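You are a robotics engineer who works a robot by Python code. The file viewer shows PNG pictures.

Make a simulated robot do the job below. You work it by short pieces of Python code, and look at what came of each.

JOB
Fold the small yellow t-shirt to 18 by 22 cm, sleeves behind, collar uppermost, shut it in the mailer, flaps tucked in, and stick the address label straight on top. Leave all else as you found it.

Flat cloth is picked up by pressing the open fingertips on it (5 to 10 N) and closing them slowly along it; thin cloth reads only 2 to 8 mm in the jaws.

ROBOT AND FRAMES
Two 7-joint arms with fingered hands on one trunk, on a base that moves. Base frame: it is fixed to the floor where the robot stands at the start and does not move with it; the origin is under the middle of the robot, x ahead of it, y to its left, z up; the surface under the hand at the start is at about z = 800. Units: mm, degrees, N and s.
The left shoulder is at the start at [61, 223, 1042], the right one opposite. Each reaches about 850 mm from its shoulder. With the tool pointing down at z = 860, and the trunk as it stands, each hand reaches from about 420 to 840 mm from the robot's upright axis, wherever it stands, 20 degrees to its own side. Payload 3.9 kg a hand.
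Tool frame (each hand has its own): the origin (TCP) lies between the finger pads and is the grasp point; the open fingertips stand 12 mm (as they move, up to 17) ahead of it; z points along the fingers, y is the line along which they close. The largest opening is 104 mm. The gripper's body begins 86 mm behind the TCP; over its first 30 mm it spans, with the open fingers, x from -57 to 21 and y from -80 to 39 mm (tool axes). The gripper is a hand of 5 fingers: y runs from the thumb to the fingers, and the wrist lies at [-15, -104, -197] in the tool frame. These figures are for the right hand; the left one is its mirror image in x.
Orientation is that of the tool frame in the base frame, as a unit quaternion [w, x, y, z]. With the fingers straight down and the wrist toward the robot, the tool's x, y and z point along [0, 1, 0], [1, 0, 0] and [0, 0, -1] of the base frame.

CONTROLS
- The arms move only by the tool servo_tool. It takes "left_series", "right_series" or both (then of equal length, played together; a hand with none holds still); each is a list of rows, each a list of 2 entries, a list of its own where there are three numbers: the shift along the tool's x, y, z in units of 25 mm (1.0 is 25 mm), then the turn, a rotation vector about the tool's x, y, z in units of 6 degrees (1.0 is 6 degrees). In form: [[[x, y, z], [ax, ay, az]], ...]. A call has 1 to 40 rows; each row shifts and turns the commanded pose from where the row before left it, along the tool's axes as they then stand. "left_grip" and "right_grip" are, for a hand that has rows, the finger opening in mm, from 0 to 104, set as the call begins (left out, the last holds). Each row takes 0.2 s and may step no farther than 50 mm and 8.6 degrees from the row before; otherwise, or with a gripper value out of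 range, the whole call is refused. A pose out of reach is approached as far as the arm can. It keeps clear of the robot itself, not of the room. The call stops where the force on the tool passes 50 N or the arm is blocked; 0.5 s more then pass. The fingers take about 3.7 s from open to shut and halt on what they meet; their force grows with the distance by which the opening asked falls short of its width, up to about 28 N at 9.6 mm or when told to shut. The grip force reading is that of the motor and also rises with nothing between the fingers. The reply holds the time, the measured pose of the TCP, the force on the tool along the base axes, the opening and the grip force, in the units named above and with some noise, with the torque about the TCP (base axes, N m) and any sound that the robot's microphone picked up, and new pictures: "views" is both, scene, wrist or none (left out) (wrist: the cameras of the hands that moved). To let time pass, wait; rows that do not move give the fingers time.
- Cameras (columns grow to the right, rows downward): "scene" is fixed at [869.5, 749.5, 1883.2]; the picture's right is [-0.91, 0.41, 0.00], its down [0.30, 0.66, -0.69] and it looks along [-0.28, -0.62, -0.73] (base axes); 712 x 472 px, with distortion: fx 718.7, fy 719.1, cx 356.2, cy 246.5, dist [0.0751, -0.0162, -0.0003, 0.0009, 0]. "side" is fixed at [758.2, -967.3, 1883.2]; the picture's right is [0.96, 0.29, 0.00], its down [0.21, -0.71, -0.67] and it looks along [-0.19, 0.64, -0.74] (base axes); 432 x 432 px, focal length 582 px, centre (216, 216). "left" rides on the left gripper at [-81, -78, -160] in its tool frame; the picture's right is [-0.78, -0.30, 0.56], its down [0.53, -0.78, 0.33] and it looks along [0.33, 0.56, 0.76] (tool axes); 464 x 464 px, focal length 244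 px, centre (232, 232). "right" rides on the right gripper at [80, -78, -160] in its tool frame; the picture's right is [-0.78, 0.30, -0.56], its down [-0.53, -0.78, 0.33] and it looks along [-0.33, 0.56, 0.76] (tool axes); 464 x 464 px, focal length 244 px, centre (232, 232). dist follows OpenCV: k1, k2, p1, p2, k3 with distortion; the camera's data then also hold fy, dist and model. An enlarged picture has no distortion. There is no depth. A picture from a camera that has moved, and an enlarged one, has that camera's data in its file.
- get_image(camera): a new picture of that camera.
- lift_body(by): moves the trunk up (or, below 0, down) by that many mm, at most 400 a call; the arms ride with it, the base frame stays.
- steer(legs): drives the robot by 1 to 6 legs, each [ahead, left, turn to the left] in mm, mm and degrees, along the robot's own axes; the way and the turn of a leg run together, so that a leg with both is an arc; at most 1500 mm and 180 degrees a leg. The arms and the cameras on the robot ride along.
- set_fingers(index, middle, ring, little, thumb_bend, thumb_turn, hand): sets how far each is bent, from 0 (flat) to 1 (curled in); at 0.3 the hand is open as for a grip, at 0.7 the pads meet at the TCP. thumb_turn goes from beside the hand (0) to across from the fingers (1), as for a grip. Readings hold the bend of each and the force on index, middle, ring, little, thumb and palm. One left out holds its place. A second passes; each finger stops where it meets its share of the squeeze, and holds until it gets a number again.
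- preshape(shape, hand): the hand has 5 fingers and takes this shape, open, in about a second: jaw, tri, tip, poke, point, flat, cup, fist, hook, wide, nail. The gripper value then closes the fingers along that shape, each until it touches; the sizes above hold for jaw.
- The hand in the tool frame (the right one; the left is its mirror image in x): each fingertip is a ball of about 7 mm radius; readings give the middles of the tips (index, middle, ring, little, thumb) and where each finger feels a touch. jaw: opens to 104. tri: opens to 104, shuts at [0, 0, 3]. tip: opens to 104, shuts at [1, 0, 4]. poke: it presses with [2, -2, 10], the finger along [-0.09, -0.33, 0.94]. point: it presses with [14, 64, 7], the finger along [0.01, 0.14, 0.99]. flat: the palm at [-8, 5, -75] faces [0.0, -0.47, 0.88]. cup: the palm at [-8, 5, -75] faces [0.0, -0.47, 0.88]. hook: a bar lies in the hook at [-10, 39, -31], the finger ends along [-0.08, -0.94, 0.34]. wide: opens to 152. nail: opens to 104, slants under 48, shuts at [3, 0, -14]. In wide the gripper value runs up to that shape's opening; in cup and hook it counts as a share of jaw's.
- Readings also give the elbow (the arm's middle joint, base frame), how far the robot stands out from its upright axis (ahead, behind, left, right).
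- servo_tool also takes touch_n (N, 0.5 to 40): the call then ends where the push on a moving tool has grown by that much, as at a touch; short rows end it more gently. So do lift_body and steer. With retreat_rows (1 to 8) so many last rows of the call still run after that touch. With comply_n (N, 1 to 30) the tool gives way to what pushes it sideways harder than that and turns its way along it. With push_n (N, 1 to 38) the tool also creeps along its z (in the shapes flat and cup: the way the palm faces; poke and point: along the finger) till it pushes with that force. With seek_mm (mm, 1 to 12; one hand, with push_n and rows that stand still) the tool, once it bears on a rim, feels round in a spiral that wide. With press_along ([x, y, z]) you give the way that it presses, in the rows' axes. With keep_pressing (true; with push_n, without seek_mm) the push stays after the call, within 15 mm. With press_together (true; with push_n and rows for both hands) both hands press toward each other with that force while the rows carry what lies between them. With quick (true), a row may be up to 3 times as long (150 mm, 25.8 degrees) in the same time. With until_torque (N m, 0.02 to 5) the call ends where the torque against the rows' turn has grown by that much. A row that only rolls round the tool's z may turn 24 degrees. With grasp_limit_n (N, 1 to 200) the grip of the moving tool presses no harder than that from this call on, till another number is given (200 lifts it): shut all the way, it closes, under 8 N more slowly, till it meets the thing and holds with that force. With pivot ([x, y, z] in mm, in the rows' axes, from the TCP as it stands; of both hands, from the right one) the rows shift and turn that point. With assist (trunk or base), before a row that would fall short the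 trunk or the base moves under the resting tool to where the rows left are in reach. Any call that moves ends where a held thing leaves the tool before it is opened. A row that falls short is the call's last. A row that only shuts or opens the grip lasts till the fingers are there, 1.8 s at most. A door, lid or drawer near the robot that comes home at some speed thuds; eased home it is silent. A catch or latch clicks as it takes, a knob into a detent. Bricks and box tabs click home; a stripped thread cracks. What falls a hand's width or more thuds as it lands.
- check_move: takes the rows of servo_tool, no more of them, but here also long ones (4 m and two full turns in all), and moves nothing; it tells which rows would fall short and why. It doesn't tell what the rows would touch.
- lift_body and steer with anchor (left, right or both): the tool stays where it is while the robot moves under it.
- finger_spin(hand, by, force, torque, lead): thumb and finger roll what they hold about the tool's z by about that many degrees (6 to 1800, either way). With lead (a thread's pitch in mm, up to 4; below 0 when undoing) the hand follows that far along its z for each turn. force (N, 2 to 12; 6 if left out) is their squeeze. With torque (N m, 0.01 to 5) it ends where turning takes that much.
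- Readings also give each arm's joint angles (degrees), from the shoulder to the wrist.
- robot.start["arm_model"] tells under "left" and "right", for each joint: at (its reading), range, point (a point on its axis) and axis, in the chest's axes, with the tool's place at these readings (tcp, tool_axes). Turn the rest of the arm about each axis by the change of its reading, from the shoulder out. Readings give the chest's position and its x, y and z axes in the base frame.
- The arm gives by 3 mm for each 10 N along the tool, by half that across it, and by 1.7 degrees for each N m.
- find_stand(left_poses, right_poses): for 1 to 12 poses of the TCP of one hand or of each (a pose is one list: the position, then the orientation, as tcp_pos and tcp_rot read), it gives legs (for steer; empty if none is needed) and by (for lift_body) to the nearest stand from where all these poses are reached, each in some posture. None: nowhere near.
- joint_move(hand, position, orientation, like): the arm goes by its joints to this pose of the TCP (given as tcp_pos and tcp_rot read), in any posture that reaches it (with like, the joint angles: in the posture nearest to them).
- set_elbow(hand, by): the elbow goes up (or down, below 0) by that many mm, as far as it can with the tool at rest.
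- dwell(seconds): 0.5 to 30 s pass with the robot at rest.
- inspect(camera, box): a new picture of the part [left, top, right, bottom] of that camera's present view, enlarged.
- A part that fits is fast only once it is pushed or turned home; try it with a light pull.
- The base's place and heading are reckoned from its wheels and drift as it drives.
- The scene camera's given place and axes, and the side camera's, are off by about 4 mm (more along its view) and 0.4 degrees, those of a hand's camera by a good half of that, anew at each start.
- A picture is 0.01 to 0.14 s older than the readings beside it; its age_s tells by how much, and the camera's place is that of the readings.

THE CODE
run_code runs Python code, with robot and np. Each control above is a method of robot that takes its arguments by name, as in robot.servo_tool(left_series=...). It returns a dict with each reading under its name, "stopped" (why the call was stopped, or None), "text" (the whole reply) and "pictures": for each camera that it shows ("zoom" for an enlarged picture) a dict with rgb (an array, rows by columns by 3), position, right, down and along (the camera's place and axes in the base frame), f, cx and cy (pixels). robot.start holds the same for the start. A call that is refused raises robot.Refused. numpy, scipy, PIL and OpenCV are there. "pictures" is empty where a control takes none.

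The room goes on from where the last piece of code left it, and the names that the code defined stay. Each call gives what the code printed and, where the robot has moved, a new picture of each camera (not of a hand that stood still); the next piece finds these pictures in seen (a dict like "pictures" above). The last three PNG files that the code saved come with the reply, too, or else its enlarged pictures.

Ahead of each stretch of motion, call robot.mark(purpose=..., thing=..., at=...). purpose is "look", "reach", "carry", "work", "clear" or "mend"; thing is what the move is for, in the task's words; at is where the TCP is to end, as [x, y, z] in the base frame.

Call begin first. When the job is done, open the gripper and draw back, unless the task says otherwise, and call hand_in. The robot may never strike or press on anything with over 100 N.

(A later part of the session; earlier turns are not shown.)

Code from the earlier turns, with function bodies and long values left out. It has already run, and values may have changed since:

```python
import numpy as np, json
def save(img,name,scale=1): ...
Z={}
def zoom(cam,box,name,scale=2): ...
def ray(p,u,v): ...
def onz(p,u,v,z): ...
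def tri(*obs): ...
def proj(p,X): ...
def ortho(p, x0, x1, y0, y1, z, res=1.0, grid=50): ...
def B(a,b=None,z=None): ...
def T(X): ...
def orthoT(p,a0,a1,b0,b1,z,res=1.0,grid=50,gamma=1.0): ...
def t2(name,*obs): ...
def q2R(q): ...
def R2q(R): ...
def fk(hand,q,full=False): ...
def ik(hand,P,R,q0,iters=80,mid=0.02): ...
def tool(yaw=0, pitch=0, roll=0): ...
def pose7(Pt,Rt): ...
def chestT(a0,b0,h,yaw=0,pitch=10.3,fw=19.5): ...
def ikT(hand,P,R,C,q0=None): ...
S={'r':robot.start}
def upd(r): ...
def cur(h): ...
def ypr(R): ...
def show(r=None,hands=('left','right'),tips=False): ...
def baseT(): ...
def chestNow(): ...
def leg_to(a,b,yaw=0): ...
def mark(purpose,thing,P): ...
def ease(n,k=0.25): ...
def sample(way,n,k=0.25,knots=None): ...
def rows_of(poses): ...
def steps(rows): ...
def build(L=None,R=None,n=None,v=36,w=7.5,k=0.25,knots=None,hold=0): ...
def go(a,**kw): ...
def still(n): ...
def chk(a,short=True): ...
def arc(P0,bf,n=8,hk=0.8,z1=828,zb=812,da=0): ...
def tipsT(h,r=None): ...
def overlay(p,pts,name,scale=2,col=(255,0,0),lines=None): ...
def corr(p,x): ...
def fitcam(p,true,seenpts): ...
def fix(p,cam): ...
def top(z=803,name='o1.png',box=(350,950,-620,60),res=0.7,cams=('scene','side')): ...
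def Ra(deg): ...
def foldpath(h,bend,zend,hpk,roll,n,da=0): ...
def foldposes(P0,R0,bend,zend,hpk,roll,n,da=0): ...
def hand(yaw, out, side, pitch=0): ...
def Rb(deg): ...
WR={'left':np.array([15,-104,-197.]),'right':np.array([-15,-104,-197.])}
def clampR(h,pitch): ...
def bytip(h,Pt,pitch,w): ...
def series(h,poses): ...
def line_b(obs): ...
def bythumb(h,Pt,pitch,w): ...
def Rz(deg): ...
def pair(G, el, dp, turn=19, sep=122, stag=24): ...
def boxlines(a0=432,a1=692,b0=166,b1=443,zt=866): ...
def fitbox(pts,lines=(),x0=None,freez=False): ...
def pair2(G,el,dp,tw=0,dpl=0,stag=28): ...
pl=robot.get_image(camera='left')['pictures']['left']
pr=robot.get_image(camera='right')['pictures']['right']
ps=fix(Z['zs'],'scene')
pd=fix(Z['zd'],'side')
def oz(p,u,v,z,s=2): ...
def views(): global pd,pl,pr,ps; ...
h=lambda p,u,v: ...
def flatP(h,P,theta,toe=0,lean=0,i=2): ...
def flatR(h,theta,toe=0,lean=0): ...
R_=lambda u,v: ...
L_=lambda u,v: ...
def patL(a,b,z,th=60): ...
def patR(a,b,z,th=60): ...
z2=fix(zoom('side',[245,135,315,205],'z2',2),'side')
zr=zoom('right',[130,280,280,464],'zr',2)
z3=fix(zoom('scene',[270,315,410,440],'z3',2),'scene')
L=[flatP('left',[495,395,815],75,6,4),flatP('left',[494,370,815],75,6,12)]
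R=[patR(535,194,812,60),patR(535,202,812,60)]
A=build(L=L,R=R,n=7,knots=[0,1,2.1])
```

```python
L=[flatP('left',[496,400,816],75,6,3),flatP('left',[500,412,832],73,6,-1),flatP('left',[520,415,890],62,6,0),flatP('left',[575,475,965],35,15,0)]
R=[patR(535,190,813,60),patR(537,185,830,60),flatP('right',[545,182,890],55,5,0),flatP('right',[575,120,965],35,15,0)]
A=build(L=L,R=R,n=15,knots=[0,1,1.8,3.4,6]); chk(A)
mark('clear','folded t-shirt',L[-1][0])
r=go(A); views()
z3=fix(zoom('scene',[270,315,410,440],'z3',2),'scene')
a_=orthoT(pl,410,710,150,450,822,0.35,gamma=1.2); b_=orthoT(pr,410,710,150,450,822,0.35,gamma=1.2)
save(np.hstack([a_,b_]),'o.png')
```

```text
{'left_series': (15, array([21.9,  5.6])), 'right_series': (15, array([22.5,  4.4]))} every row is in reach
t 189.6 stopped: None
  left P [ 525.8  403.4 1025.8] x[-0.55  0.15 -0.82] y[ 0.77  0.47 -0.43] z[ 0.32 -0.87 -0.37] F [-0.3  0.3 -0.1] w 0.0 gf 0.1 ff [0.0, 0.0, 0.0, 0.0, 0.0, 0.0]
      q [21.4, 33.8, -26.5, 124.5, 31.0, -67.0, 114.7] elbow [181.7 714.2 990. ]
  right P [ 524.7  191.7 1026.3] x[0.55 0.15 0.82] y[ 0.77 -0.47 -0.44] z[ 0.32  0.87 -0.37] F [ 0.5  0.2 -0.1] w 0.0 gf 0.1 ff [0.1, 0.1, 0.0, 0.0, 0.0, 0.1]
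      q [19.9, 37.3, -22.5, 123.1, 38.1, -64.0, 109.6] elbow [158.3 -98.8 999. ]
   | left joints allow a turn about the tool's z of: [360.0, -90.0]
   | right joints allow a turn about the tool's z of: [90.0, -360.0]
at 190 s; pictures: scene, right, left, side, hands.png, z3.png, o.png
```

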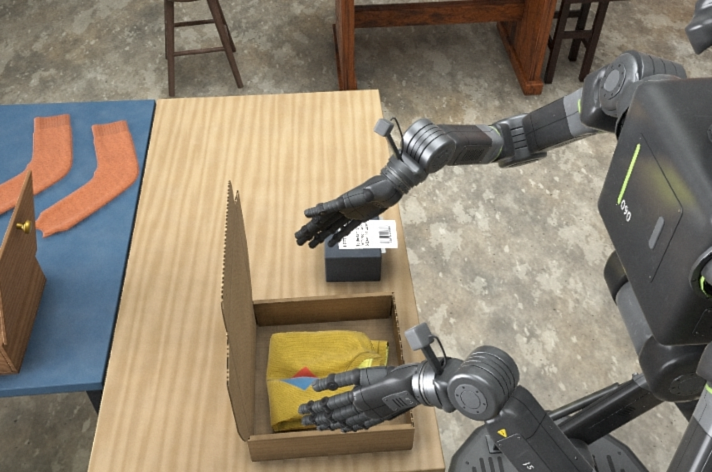

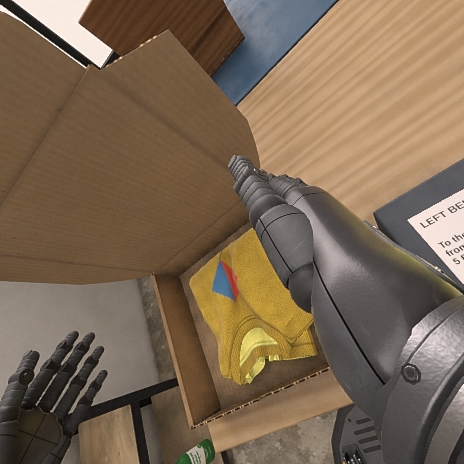

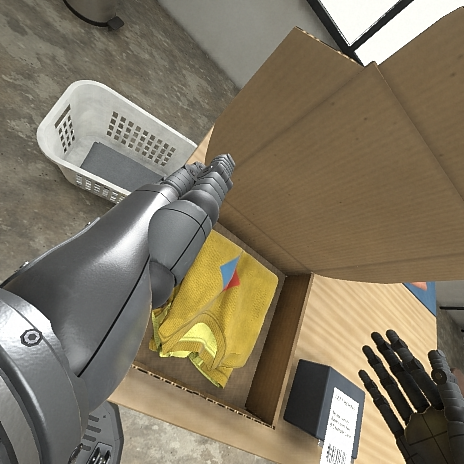

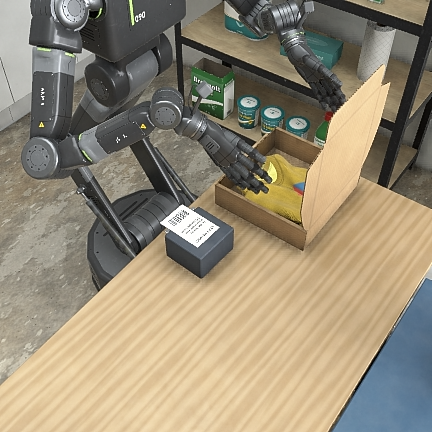

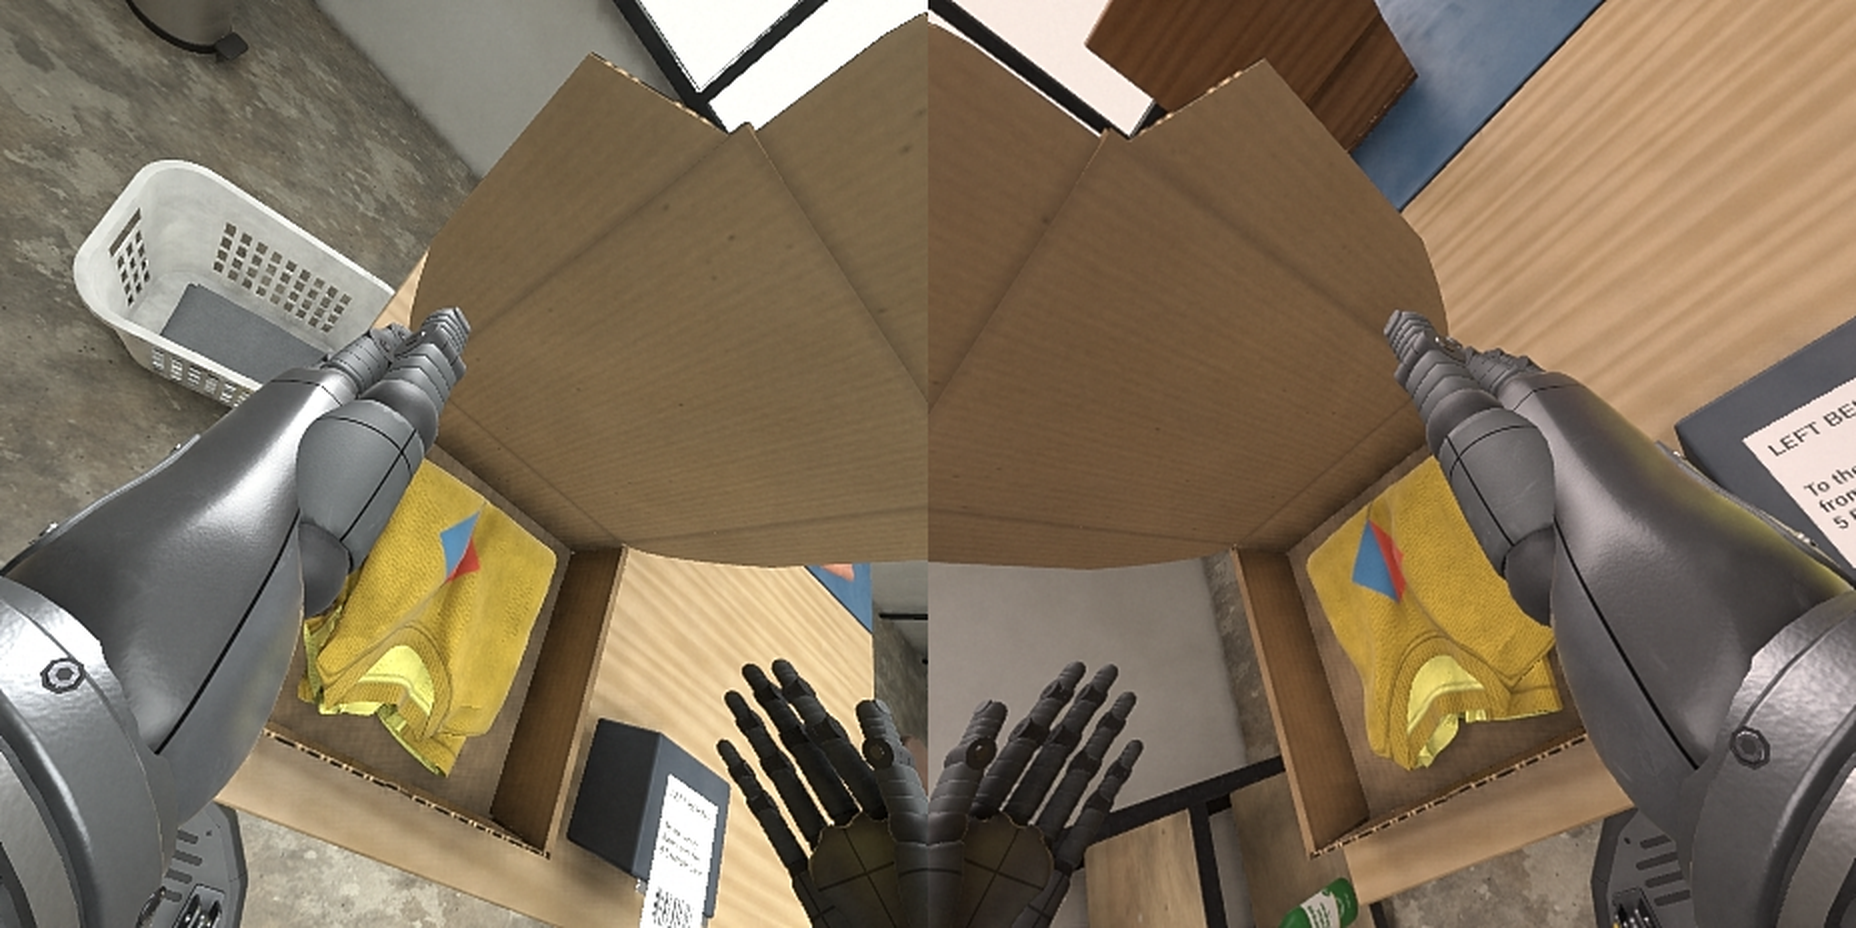

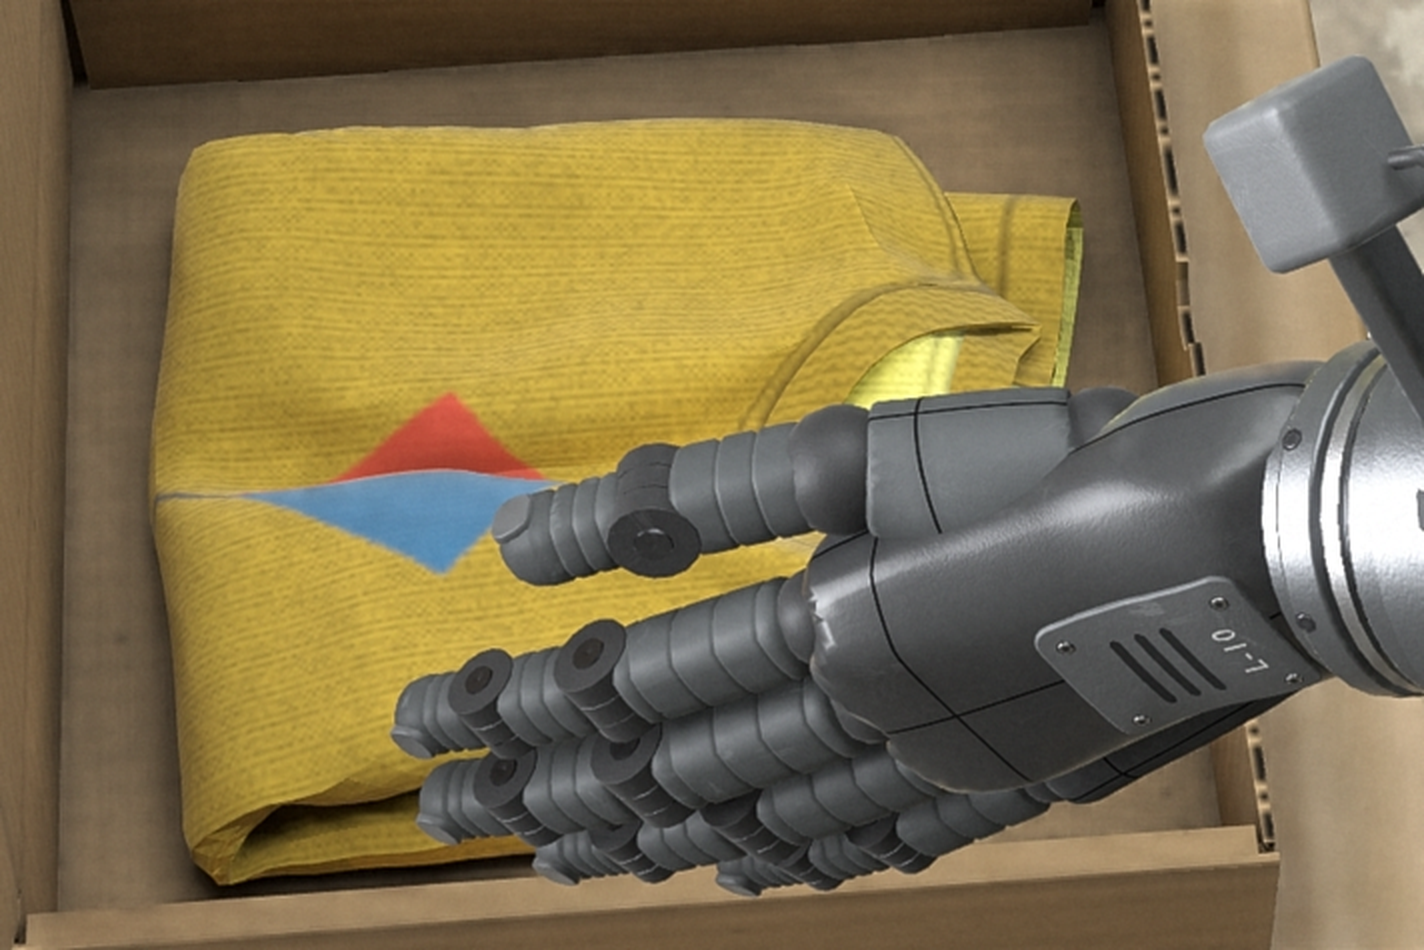

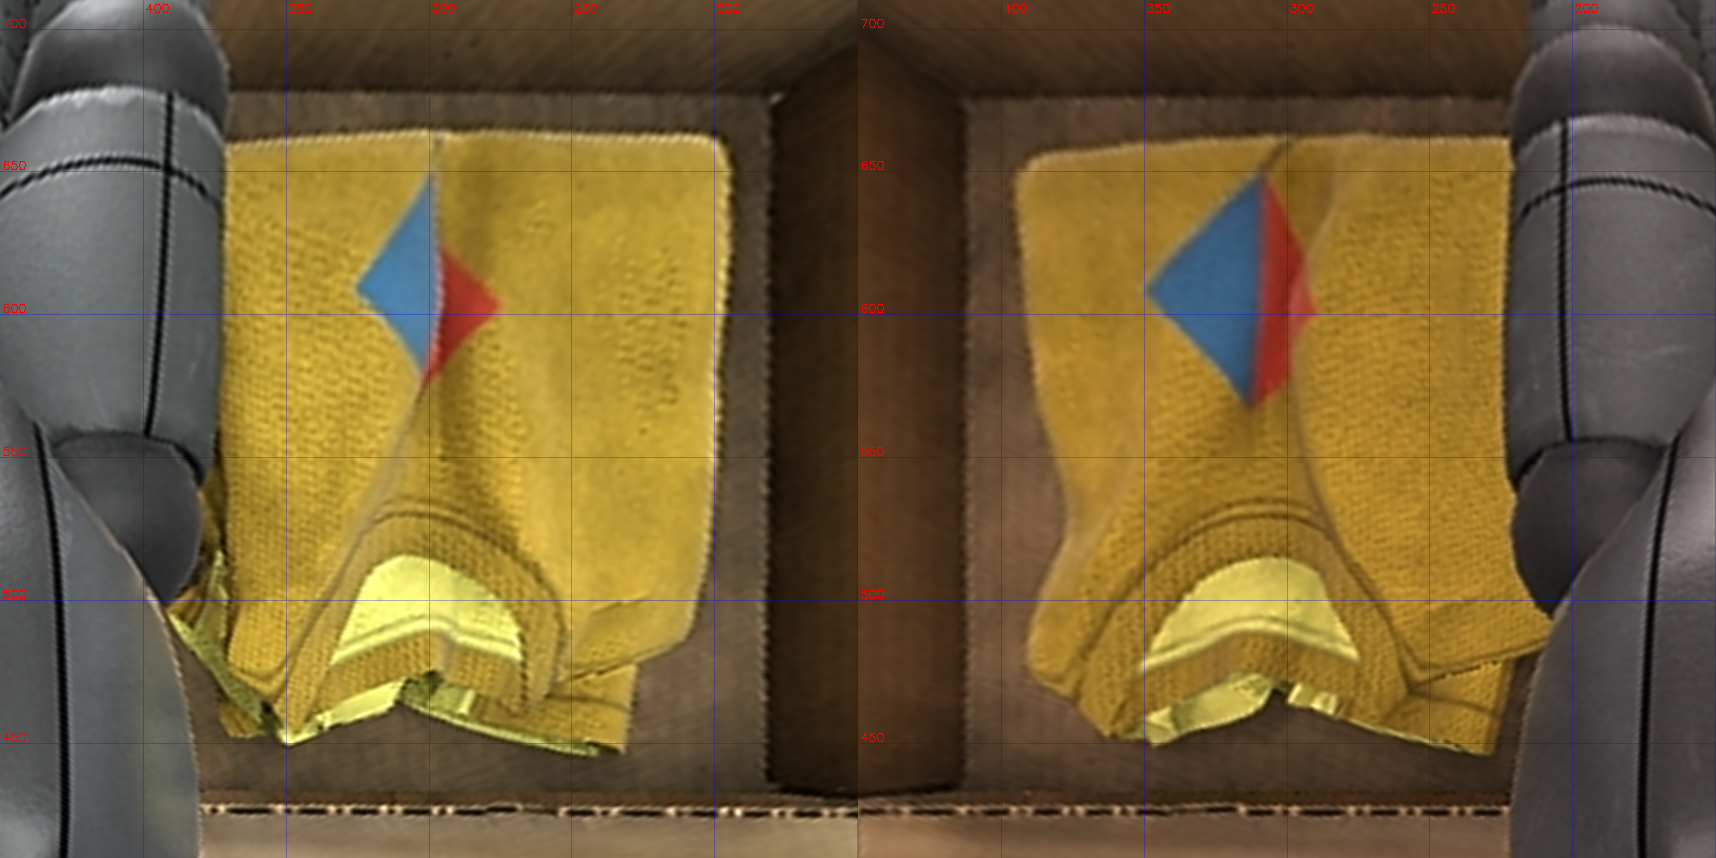

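```python
def ona(p,u,v,a):
    o,d=ray(p,u,v); o=T(o); d=T(o*0+d)-T(o*0); return o+d*(a-o[0])/d[0]
R_=lambda u,v:(pr,(u-928)/2,v/2); L_=lambda u,v:(pl,u/2,v/2)
for nm,o in (('L flap top',L_(594,53)),('L crease top',L_(728,133)),('L lid corner',L_(750,123)),('L flap bend',L_(432,240)),('R flap top',R_(1266,59)),('R crease top',R_(1128,140)),('R lid corner',R_(1104,129)),('R flap bend',R_(1422,238)),('BR rim',L_(623,546)),('BL rim',R_(1233,547))):
    print(nm,[ona(*o,a).round(1).tolist() for a in (680,686,692)])
zs_=fix(zoom('scene',[200,170,290,330],'zs',2),'scene'); zd_=fix(zoom('side',[290,55,400,255],'zd',2),'side')
def flapR(h,psi,tilt=0):
    s=1 if h=='left' else -1; p=np.radians(psi)
    z=np.array([np.sin(p),-s*np.cos(p),0]); y=np.array([np.cos(p),s*np.sin(p),0]); t=np.radians(tilt)
    z=np.cos(t)*z-np.sin(t)*np.array([0,0,1.])
    return np.array([np.cross(y,z),y,z]).T
CR={'left':np.array([687.,424.5,0]),'right':np.array([687.,170.5,0])}
def flapP(h,phi,d=38,z=1040,psi=None,tilt=0):
    s=1 if h=='left' else -1; p=np.radians(phi)
    return (CR[h]+[-d*np.sin(p),s*d*np.cos(p),z],flapR(h,phi if psi is None else psi,tilt))
C=chestNow()
for tilt in (0,20):
  for psi in (0,30,60,70,80):
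    o=[]
    for h_ in ('left','right'):
        P_,Rr_=flapP(h_,psi,tilt=tilt); q,ep,er,mg,pts=ikT(h_,P_,Rr_,C,S['r'][h_+'_joint angles']); o.append((np.round(q).tolist(),round(ep),round(mg),(P_+Rr_@WR[h_]).round().tolist()))
    print(tilt,psi,o)
```

```text
L flap top [[680.0, 482.0, 1104.2], [686.0, 481.7, 1102.0], [692.0, 481.3, 1099.8]]
L crease top [[680.0, 428.0, 1123.4], [686.0, 426.2, 1121.7], [692.0, 424.5, 1120.0]]
L lid corner [[680.0, 425.9, 1130.3], [686.0, 424.1, 1128.8], [692.0, 422.3, 1127.3]]
L flap bend [[680.0, 483.0, 988.8], [686.0, 482.7, 983.5], [692.0, 482.4, 978.2]]
R flap top [[680.0, 112.8, 1101.1], [686.0, 113.1, 1098.8], [692.0, 113.4, 1096.6]]
R crease top [[680.0, 168.4, 1121.6], [686.0, 170.2, 1119.9], [692.0, 171.9, 1118.2]]
R lid corner [[680.0, 170.5, 1129.2], [686.0, 172.4, 1127.7], [692.0, 174.2, 1126.2]]
R flap bend [[680.0, 112.1, 989.8], [686.0, 112.4, 984.5], [692.0, 112.7, 979.2]]
BR rim [[680.0, 174.8, 881.5], [686.0, 166.1, 873.3], [692.0, 157.5, 865.1]]
BL rim [[680.0, 419.3, 883.6], [686.0, 427.9, 875.5], [692.0, 436.5, 867.3]]
0 0 [([40.0, 17.0, -5.0, 56.0, 102.0, -58.0, 7.0], 0, 40, [583.0, 660.0, 1025.0]), ([45.0, 17.0, -1.0, 47.0, 102.0, -64.0, 3.0], 0, 40, [583.0, -64.0, 1025.0])]
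0 30 [([24.0, 27.0, -24.0, 91.0, 35.0, -12.0, 89.0], 0, 50, [479.0, 576.0, 1025.0]), ([28.0, 34.0, -30.0, 87.0, 50.0, -7.0, 82.0], 0, 57, [479.0, 19.0, 1025.0])]
0 60 [([12.0, -6.0, -10.0, 100.0, -43.0, -28.0, 125.0], 0, 17, [431.0, 452.0, 1025.0]), ([13.0, -4.0, -6.0, 100.0, -31.0, -25.0, 116.0], 0, 19, [431.0, 143.0, 1025.0])]
0 70 [([14.0, -6.0, -18.0, 97.0, -64.0, -42.0, 146.0], 0, 17, [431.0, 407.0, 1025.0]), ([13.0, -7.0, -11.0, 98.0, -58.0, -34.0, 138.0], 0, 16, [431.0, 188.0, 1025.0])]
0 80 [([19.0, -4.0, -27.0, 91.0, -72.0, -59.0, 156.0], 0, 16, [438.0, 363.0, 1025.0]), ([17.0, -4.0, -22.0, 94.0, -70.0, -52.0, 153.0], 0, 19, [438.0, 232.0, 1025.0])]
20 0 [([45.0, 28.0, -24.0, 65.0, 94.0, -51.0, 18.0], 0, 51, [583.0, 653.0, 1093.0]), ([47.0, 26.0, -18.0, 58.0, 95.0, -58.0, 12.0], 0, 49, [583.0, -58.0, 1093.0])]
20 30 [([29.0, 29.0, -24.0, 97.0, 29.0, -38.0, 87.0], 0, 47, [483.0, 570.0, 1093.0]), ([31.0, 33.0, -24.0, 94.0, 39.0, -35.0, 80.0], 0, 50, [483.0, 25.0, 1093.0])]
20 60 [([22.0, 6.0, -21.0, 105.0, -26.0, -60.0, 113.0], 0, 29, [437.0, 449.0, 1093.0]), ([21.0, 8.0, -18.0, 106.0, -20.0, -57.0, 109.0], 0, 31, [437.0, 146.0, 1093.0])]
20 70 [([23.0, 1.0, -25.0, 103.0, -40.0, -67.0, 121.0], 0, 24, [437.0, 405.0, 1093.0]), ([22.0, 3.0, -21.0, 104.0, -35.0, -64.0, 117.0], 0, 26, [437.0, 190.0, 1093.0])]
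20 80 [([26.0, -4.0, -28.0, 97.0, -52.0, -76.0, 129.0], 0, 19, [444.0, 362.0, 1093.0]), ([24.0, -2.0, -25.0, 99.0, -48.0, -72.0, 126.0], 0, 21, [444.0, 233.0, 1093.0])]
at 190 s; pictures: zs.png, zd.png
```

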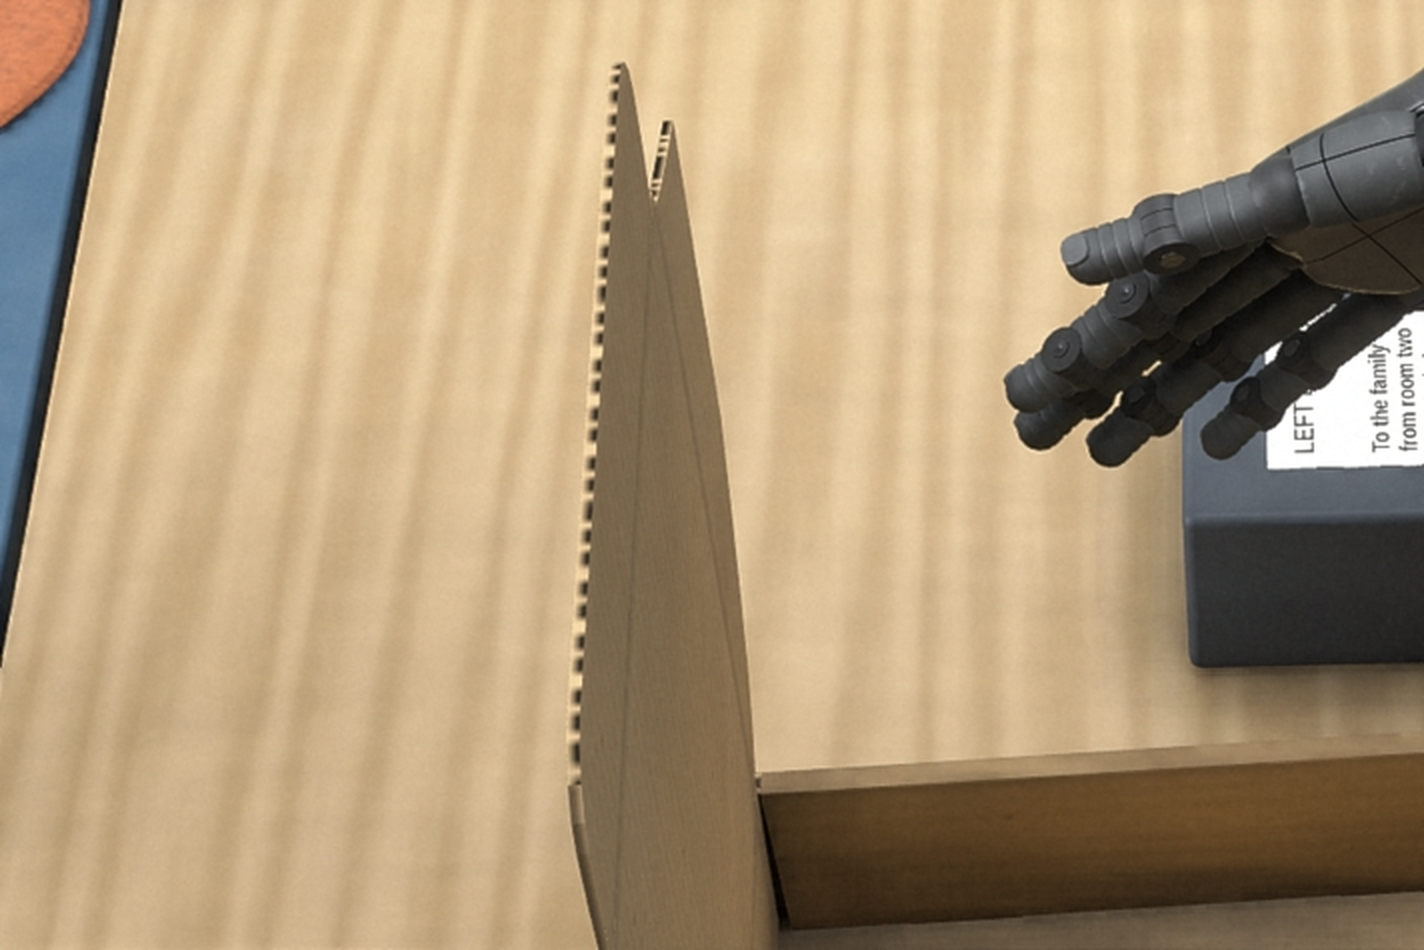

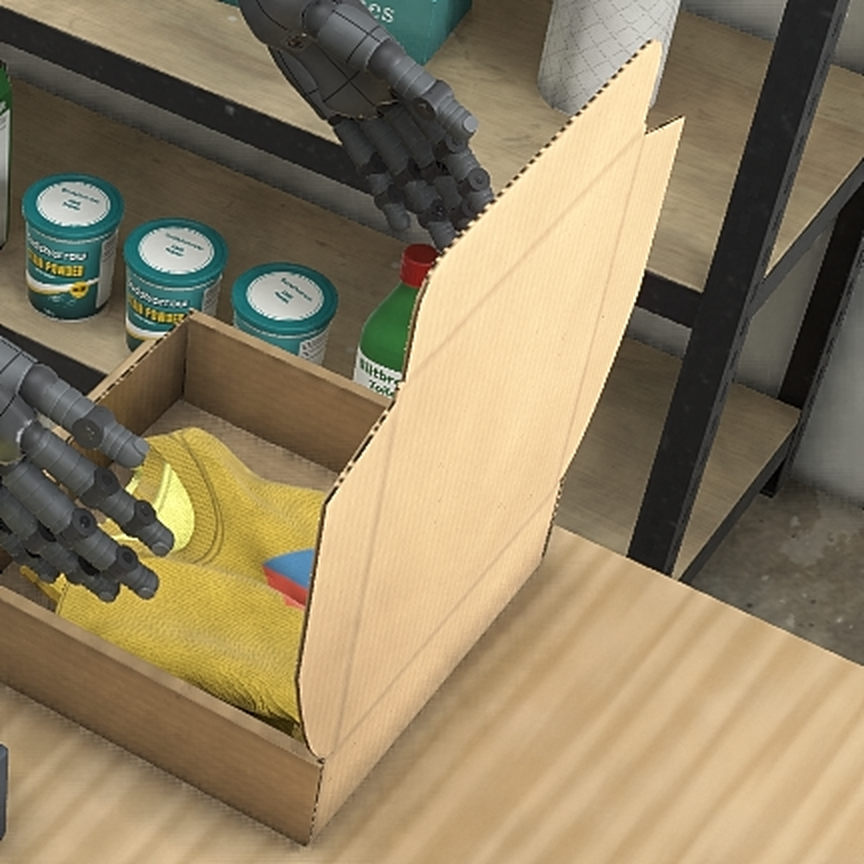

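```python
CR={'left':np.array([689.,424,0]),'right':np.array([689.,171.5,0])}
def way(h):
    s=1 if h=='left' else -1; c=CR[h][1]
    return [(np.array([600,c+s*66,1034]),flapR(h,16,24)),(np.array([655,c+s*82,1040]),flapR(h,12,25)),(np.array([684,c+s*68,1042]),flapR(h,10,25)),(np.array([688,c+s*38,1042]),flapR(h,10,25))]
A=build(L=way('left'),R=way('right'),n=13,knots=[0,3,4.6,5.8,7]); chk(A)
mark('reach','side flaps of the mailer',way('left')[-1][0])
r=upd(robot.preshape(shape='jaw',hand='left')); r=upd(robot.preshape(shape='jaw',hand='right'))
A=build(L=way('left'),R=way('right'),n=13,knots=[0,3,4.6,5.8,7])
r=go(A,left_grip=38,right_grip=38); print(tipsT('left').round(1),tipsT('right').round(1))
def views2(sb=[150,160,420,472],db=[200,50,410,260]):
    global pl,pr,ps,pd
    zoom('scene',sb,'zs',2); zoom('side',db,'zd',2)
    ps=fix(Z['zs'],'scene'); pd=fix(Z['zd'],'side')
    pl=robot.get_image(camera='left')['pictures']['left']; pr=robot.get_image(camera='right')['pictures']['right']
    save(np.hstack([pl['rgb'],pr['rgb']]),'hands.png',2)
views2()
```

```text
{'left_series': (13, array([26.5,  6.8])), 'right_series': (13, array([26.5,  6.8]))} every row is in reach
t 195.1 stopped: None
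  left P [ 688.8  461.5 1042.1] x[-0.07  0.42 -0.91] y[ 0.98  0.17 -0.  ] z[ 0.16 -0.89 -0.42] F [-0.3  0.4  0.1] w 39.6 gf 0.0 ff [0.1, 0.1, 0.0, 0.0, 0.0, 0.1]
      q [46.6, 37.6, -38.7, 78.9, 81.5, -35.0, 43.9] elbow [ 269.2  728.  1068. ]
  right P [ 689.3  133.1 1041.3] x[0.08 0.42 0.91] y[ 0.98 -0.18 -0.  ] z[ 0.16  0.89 -0.42] F [ 0.4 -0.3  0.2] w 38.9 gf 0.2 ff [0.0, 0.0, 0.0, 0.1, 0.0, 0.0]
      q [45.8, 35.5, -32.4, 73.8, 86.8, -40.6, 33.6] elbow [ 258.4  -90.1 1062. ]
   | left joints allow a turn about the tool's z of: [70.0, -110.0]
   | right joints allow a turn about the tool's z of: [100.0, -60.0]
[[ 714.9  460.6 1045.8]
 [ 714.7  466.7 1030.8]
 [ 712.8  478.2 1016.2]
 [ 712.7  495.4 1009.1]
 [ 663.1  453.7 1040.9]] [[ 715.7  134.2 1045.5]
 [ 714.3  126.4 1030.6]
 [ 714.3  117.1 1016.1]
 [ 711.9   99.3 1007.2]
 [ 663.5  139.9 1039.3]]
at 195 s; pictures: scene, right, left, side, zs.png, zd.png, hands.png
```

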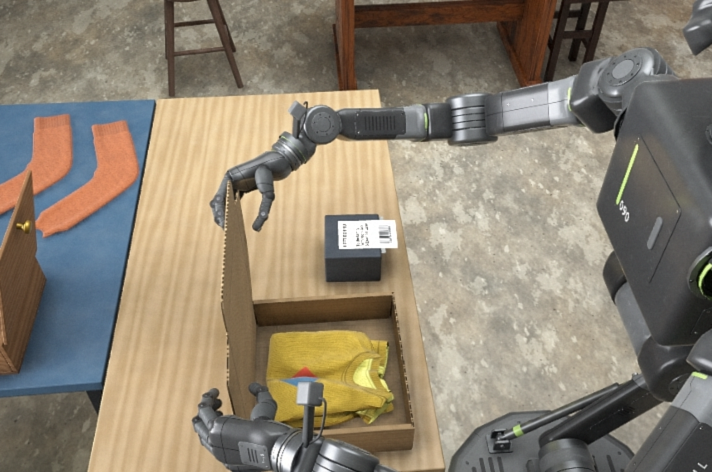

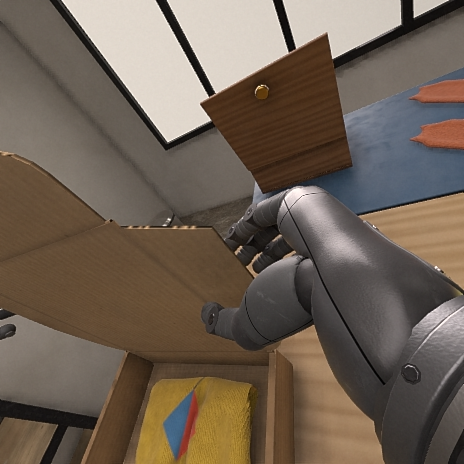

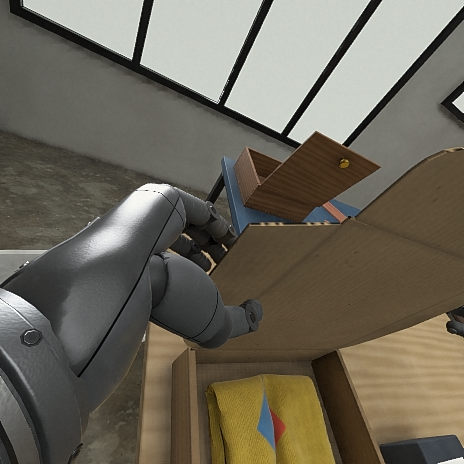

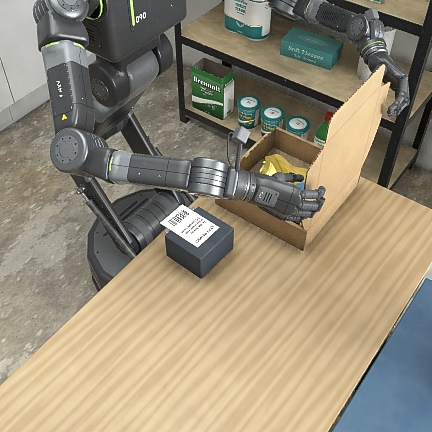

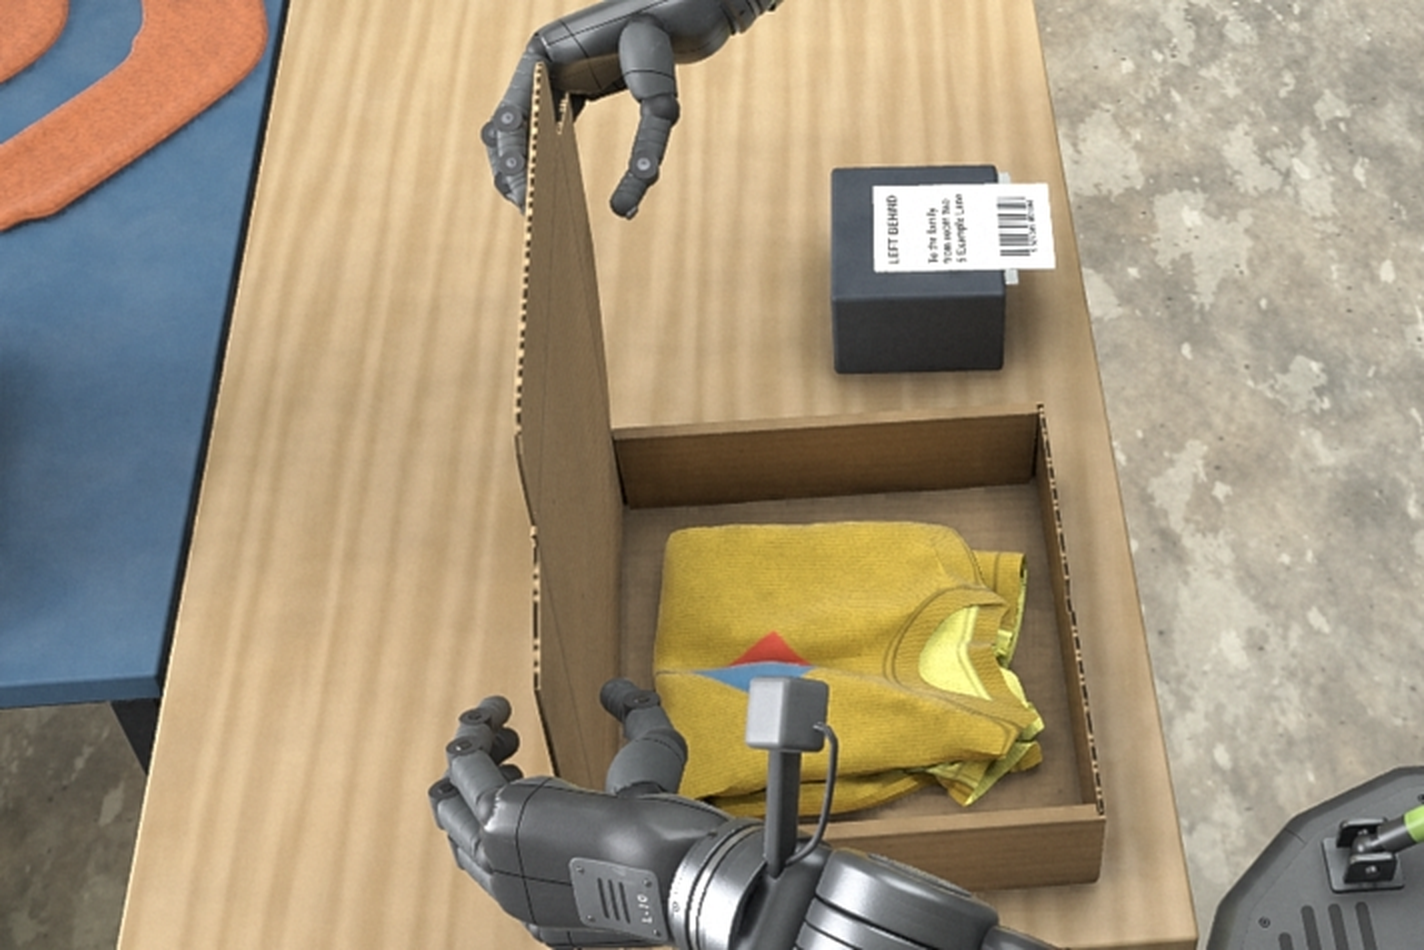

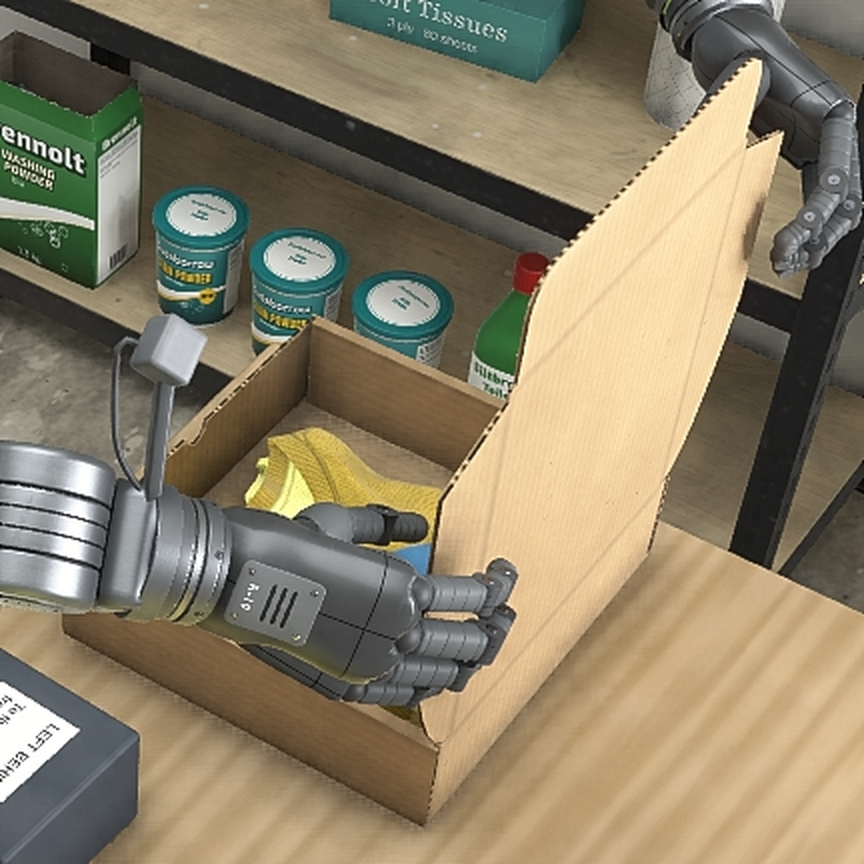

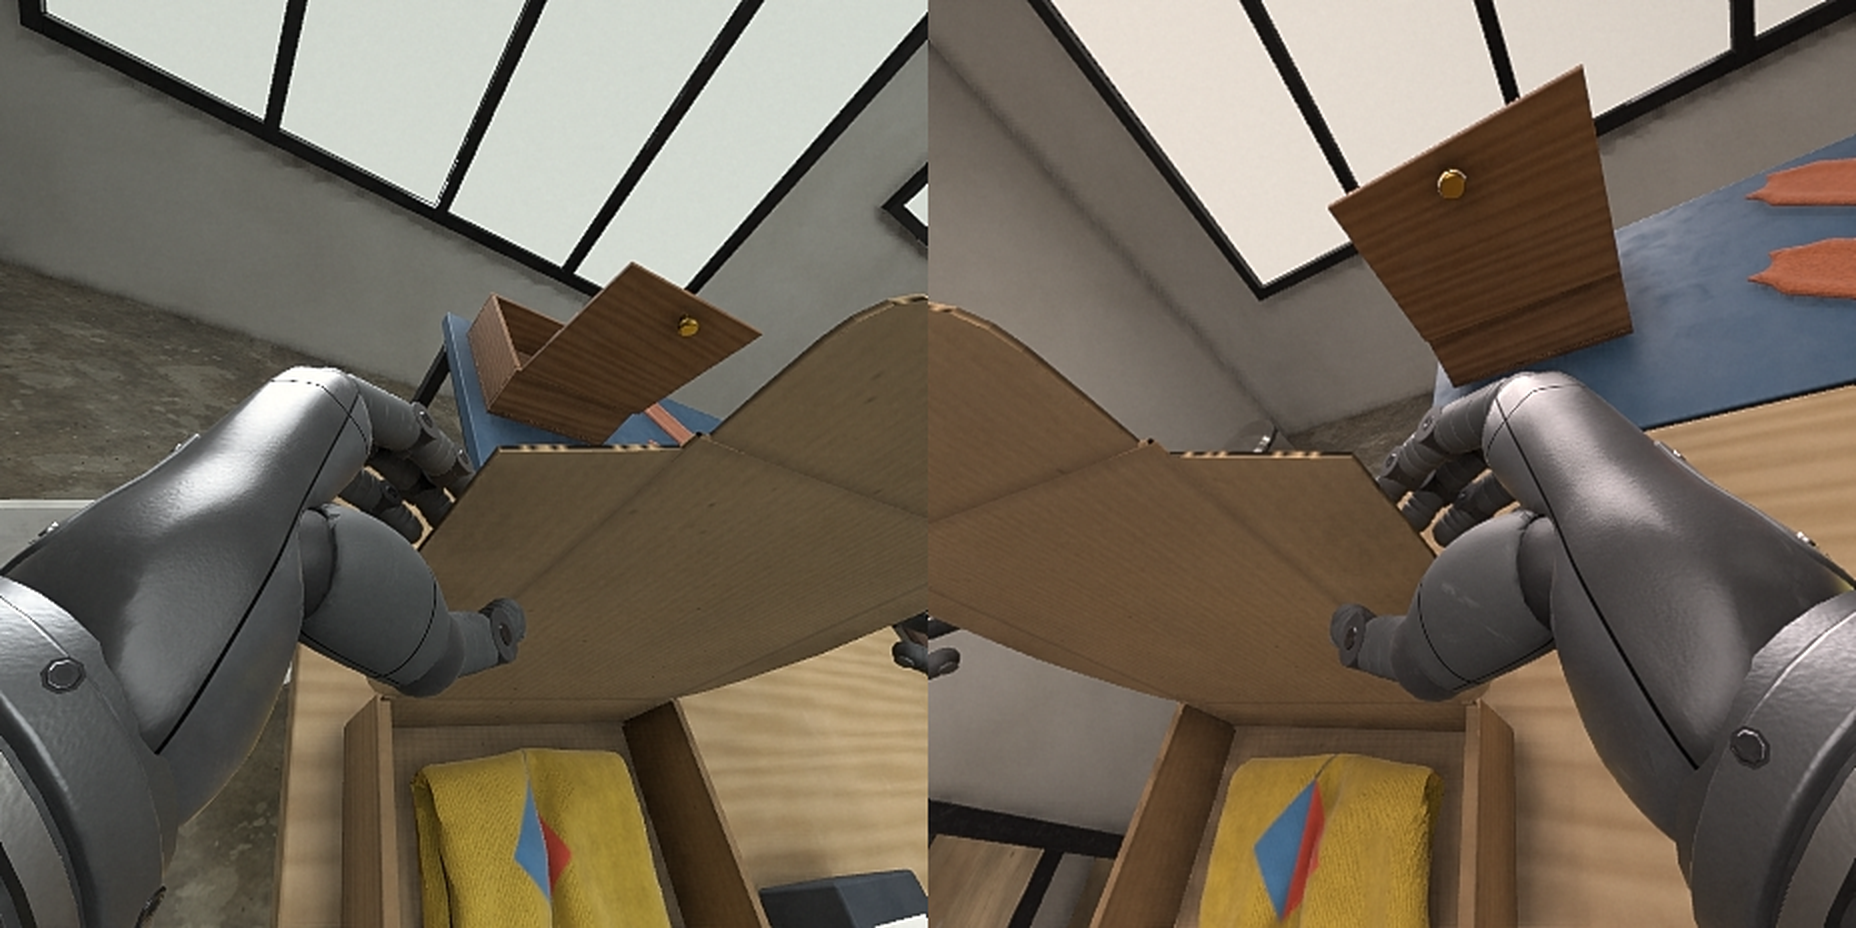

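```python
z3=fix(zoom('scene',[262,315,402,440],'z3',2),'scene')
import cv2
hsv=cv2.cvtColor(z3['rgb'].astype(np.uint8),cv2.COLOR_RGB2HSV)
m=((hsv[...,0]>=19)&(hsv[...,0]<=40)&(hsv[...,1]>120)).astype(np.uint8)
m=cv2.morphologyEx(m,cv2.MORPH_OPEN,np.ones((3,3),np.uint8))
cn=max(cv2.findContours(m,cv2.RETR_EXTERNAL,cv2.CHAIN_APPROX_NONE)[0],key=cv2.contourArea)[:,0,:]
# far (right) edge seen at about z 819, near (left) edge at about z 808
pts=np.array([T(onz(z3,u,v,819 if v<cn[:,1].mean() else 809))[:2] for u,v in cn],np.float32)
print(cv2.minAreaRect(pts), pts.min(0),pts.max(0))
mark('work','side flaps of the mailer',cur('left')[0])
r=go(dict(left_series=still(1),right_series=still(1)),left_grip=0,right_grip=0,grasp_limit_n=10)
print(tipsT('left').round(1),tipsT('right').round(1))
```

```text
((558.3953247070312, 300.0243835449219), (187.79595947265625, 219.62290954589844), 87.08368682861328) [447.6 202. ] [667.5 395.6]
t 197.8 stopped: None
  left P [ 688.9  461.9 1042.1] x[-0.07  0.42 -0.91] y[0.98 0.18 0.  ] z[ 0.16 -0.89 -0.42] F [0.2 0.2 0. ] w 1.2 gf 9.6 ff [3.9, 3.0, 2.0, 0.1, 8.8, 0.0]
      q [46.6, 37.6, -38.6, 78.9, 81.6, -34.9, 43.7] elbow [ 269.2  728.  1068. ]
  right P [ 689.2  133.7 1041.2] x[0.07 0.41 0.91] y[ 0.98 -0.18  0.  ] z[ 0.16  0.89 -0.42] F [0.6 0.3 0.2] w 0.0 gf 9.9 ff [4.7, 3.1, 2.4, 0.1, 10.2, 0.0]
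      q [45.8, 35.4, -32.4, 73.7, 87.0, -40.6, 33.3] elbow [ 258.   -89.1 1062. ]
   | left joints allow a turn about the tool's z of: [70.0, -110.0]
   | right joints allow a turn about the tool's z of: [100.0, -60.0]
[[ 694.1  457.8 1045.1]
 [ 693.5  463.1 1031.4]
 [ 692.6  474.  1015.7]
 [ 685.5  490.5 1009. ]
 [ 680.4  458.3 1041.7]] [[ 695.2  139.6 1045.8]
 [ 695.7  132.2 1028.5]
 [ 694.2  122.  1015.5]
 [ 686.1  105.1 1007.9]
 [ 683.   138.4 1040.3]]
at 198 s; pictures: scene, right, left, side, z3.png
```

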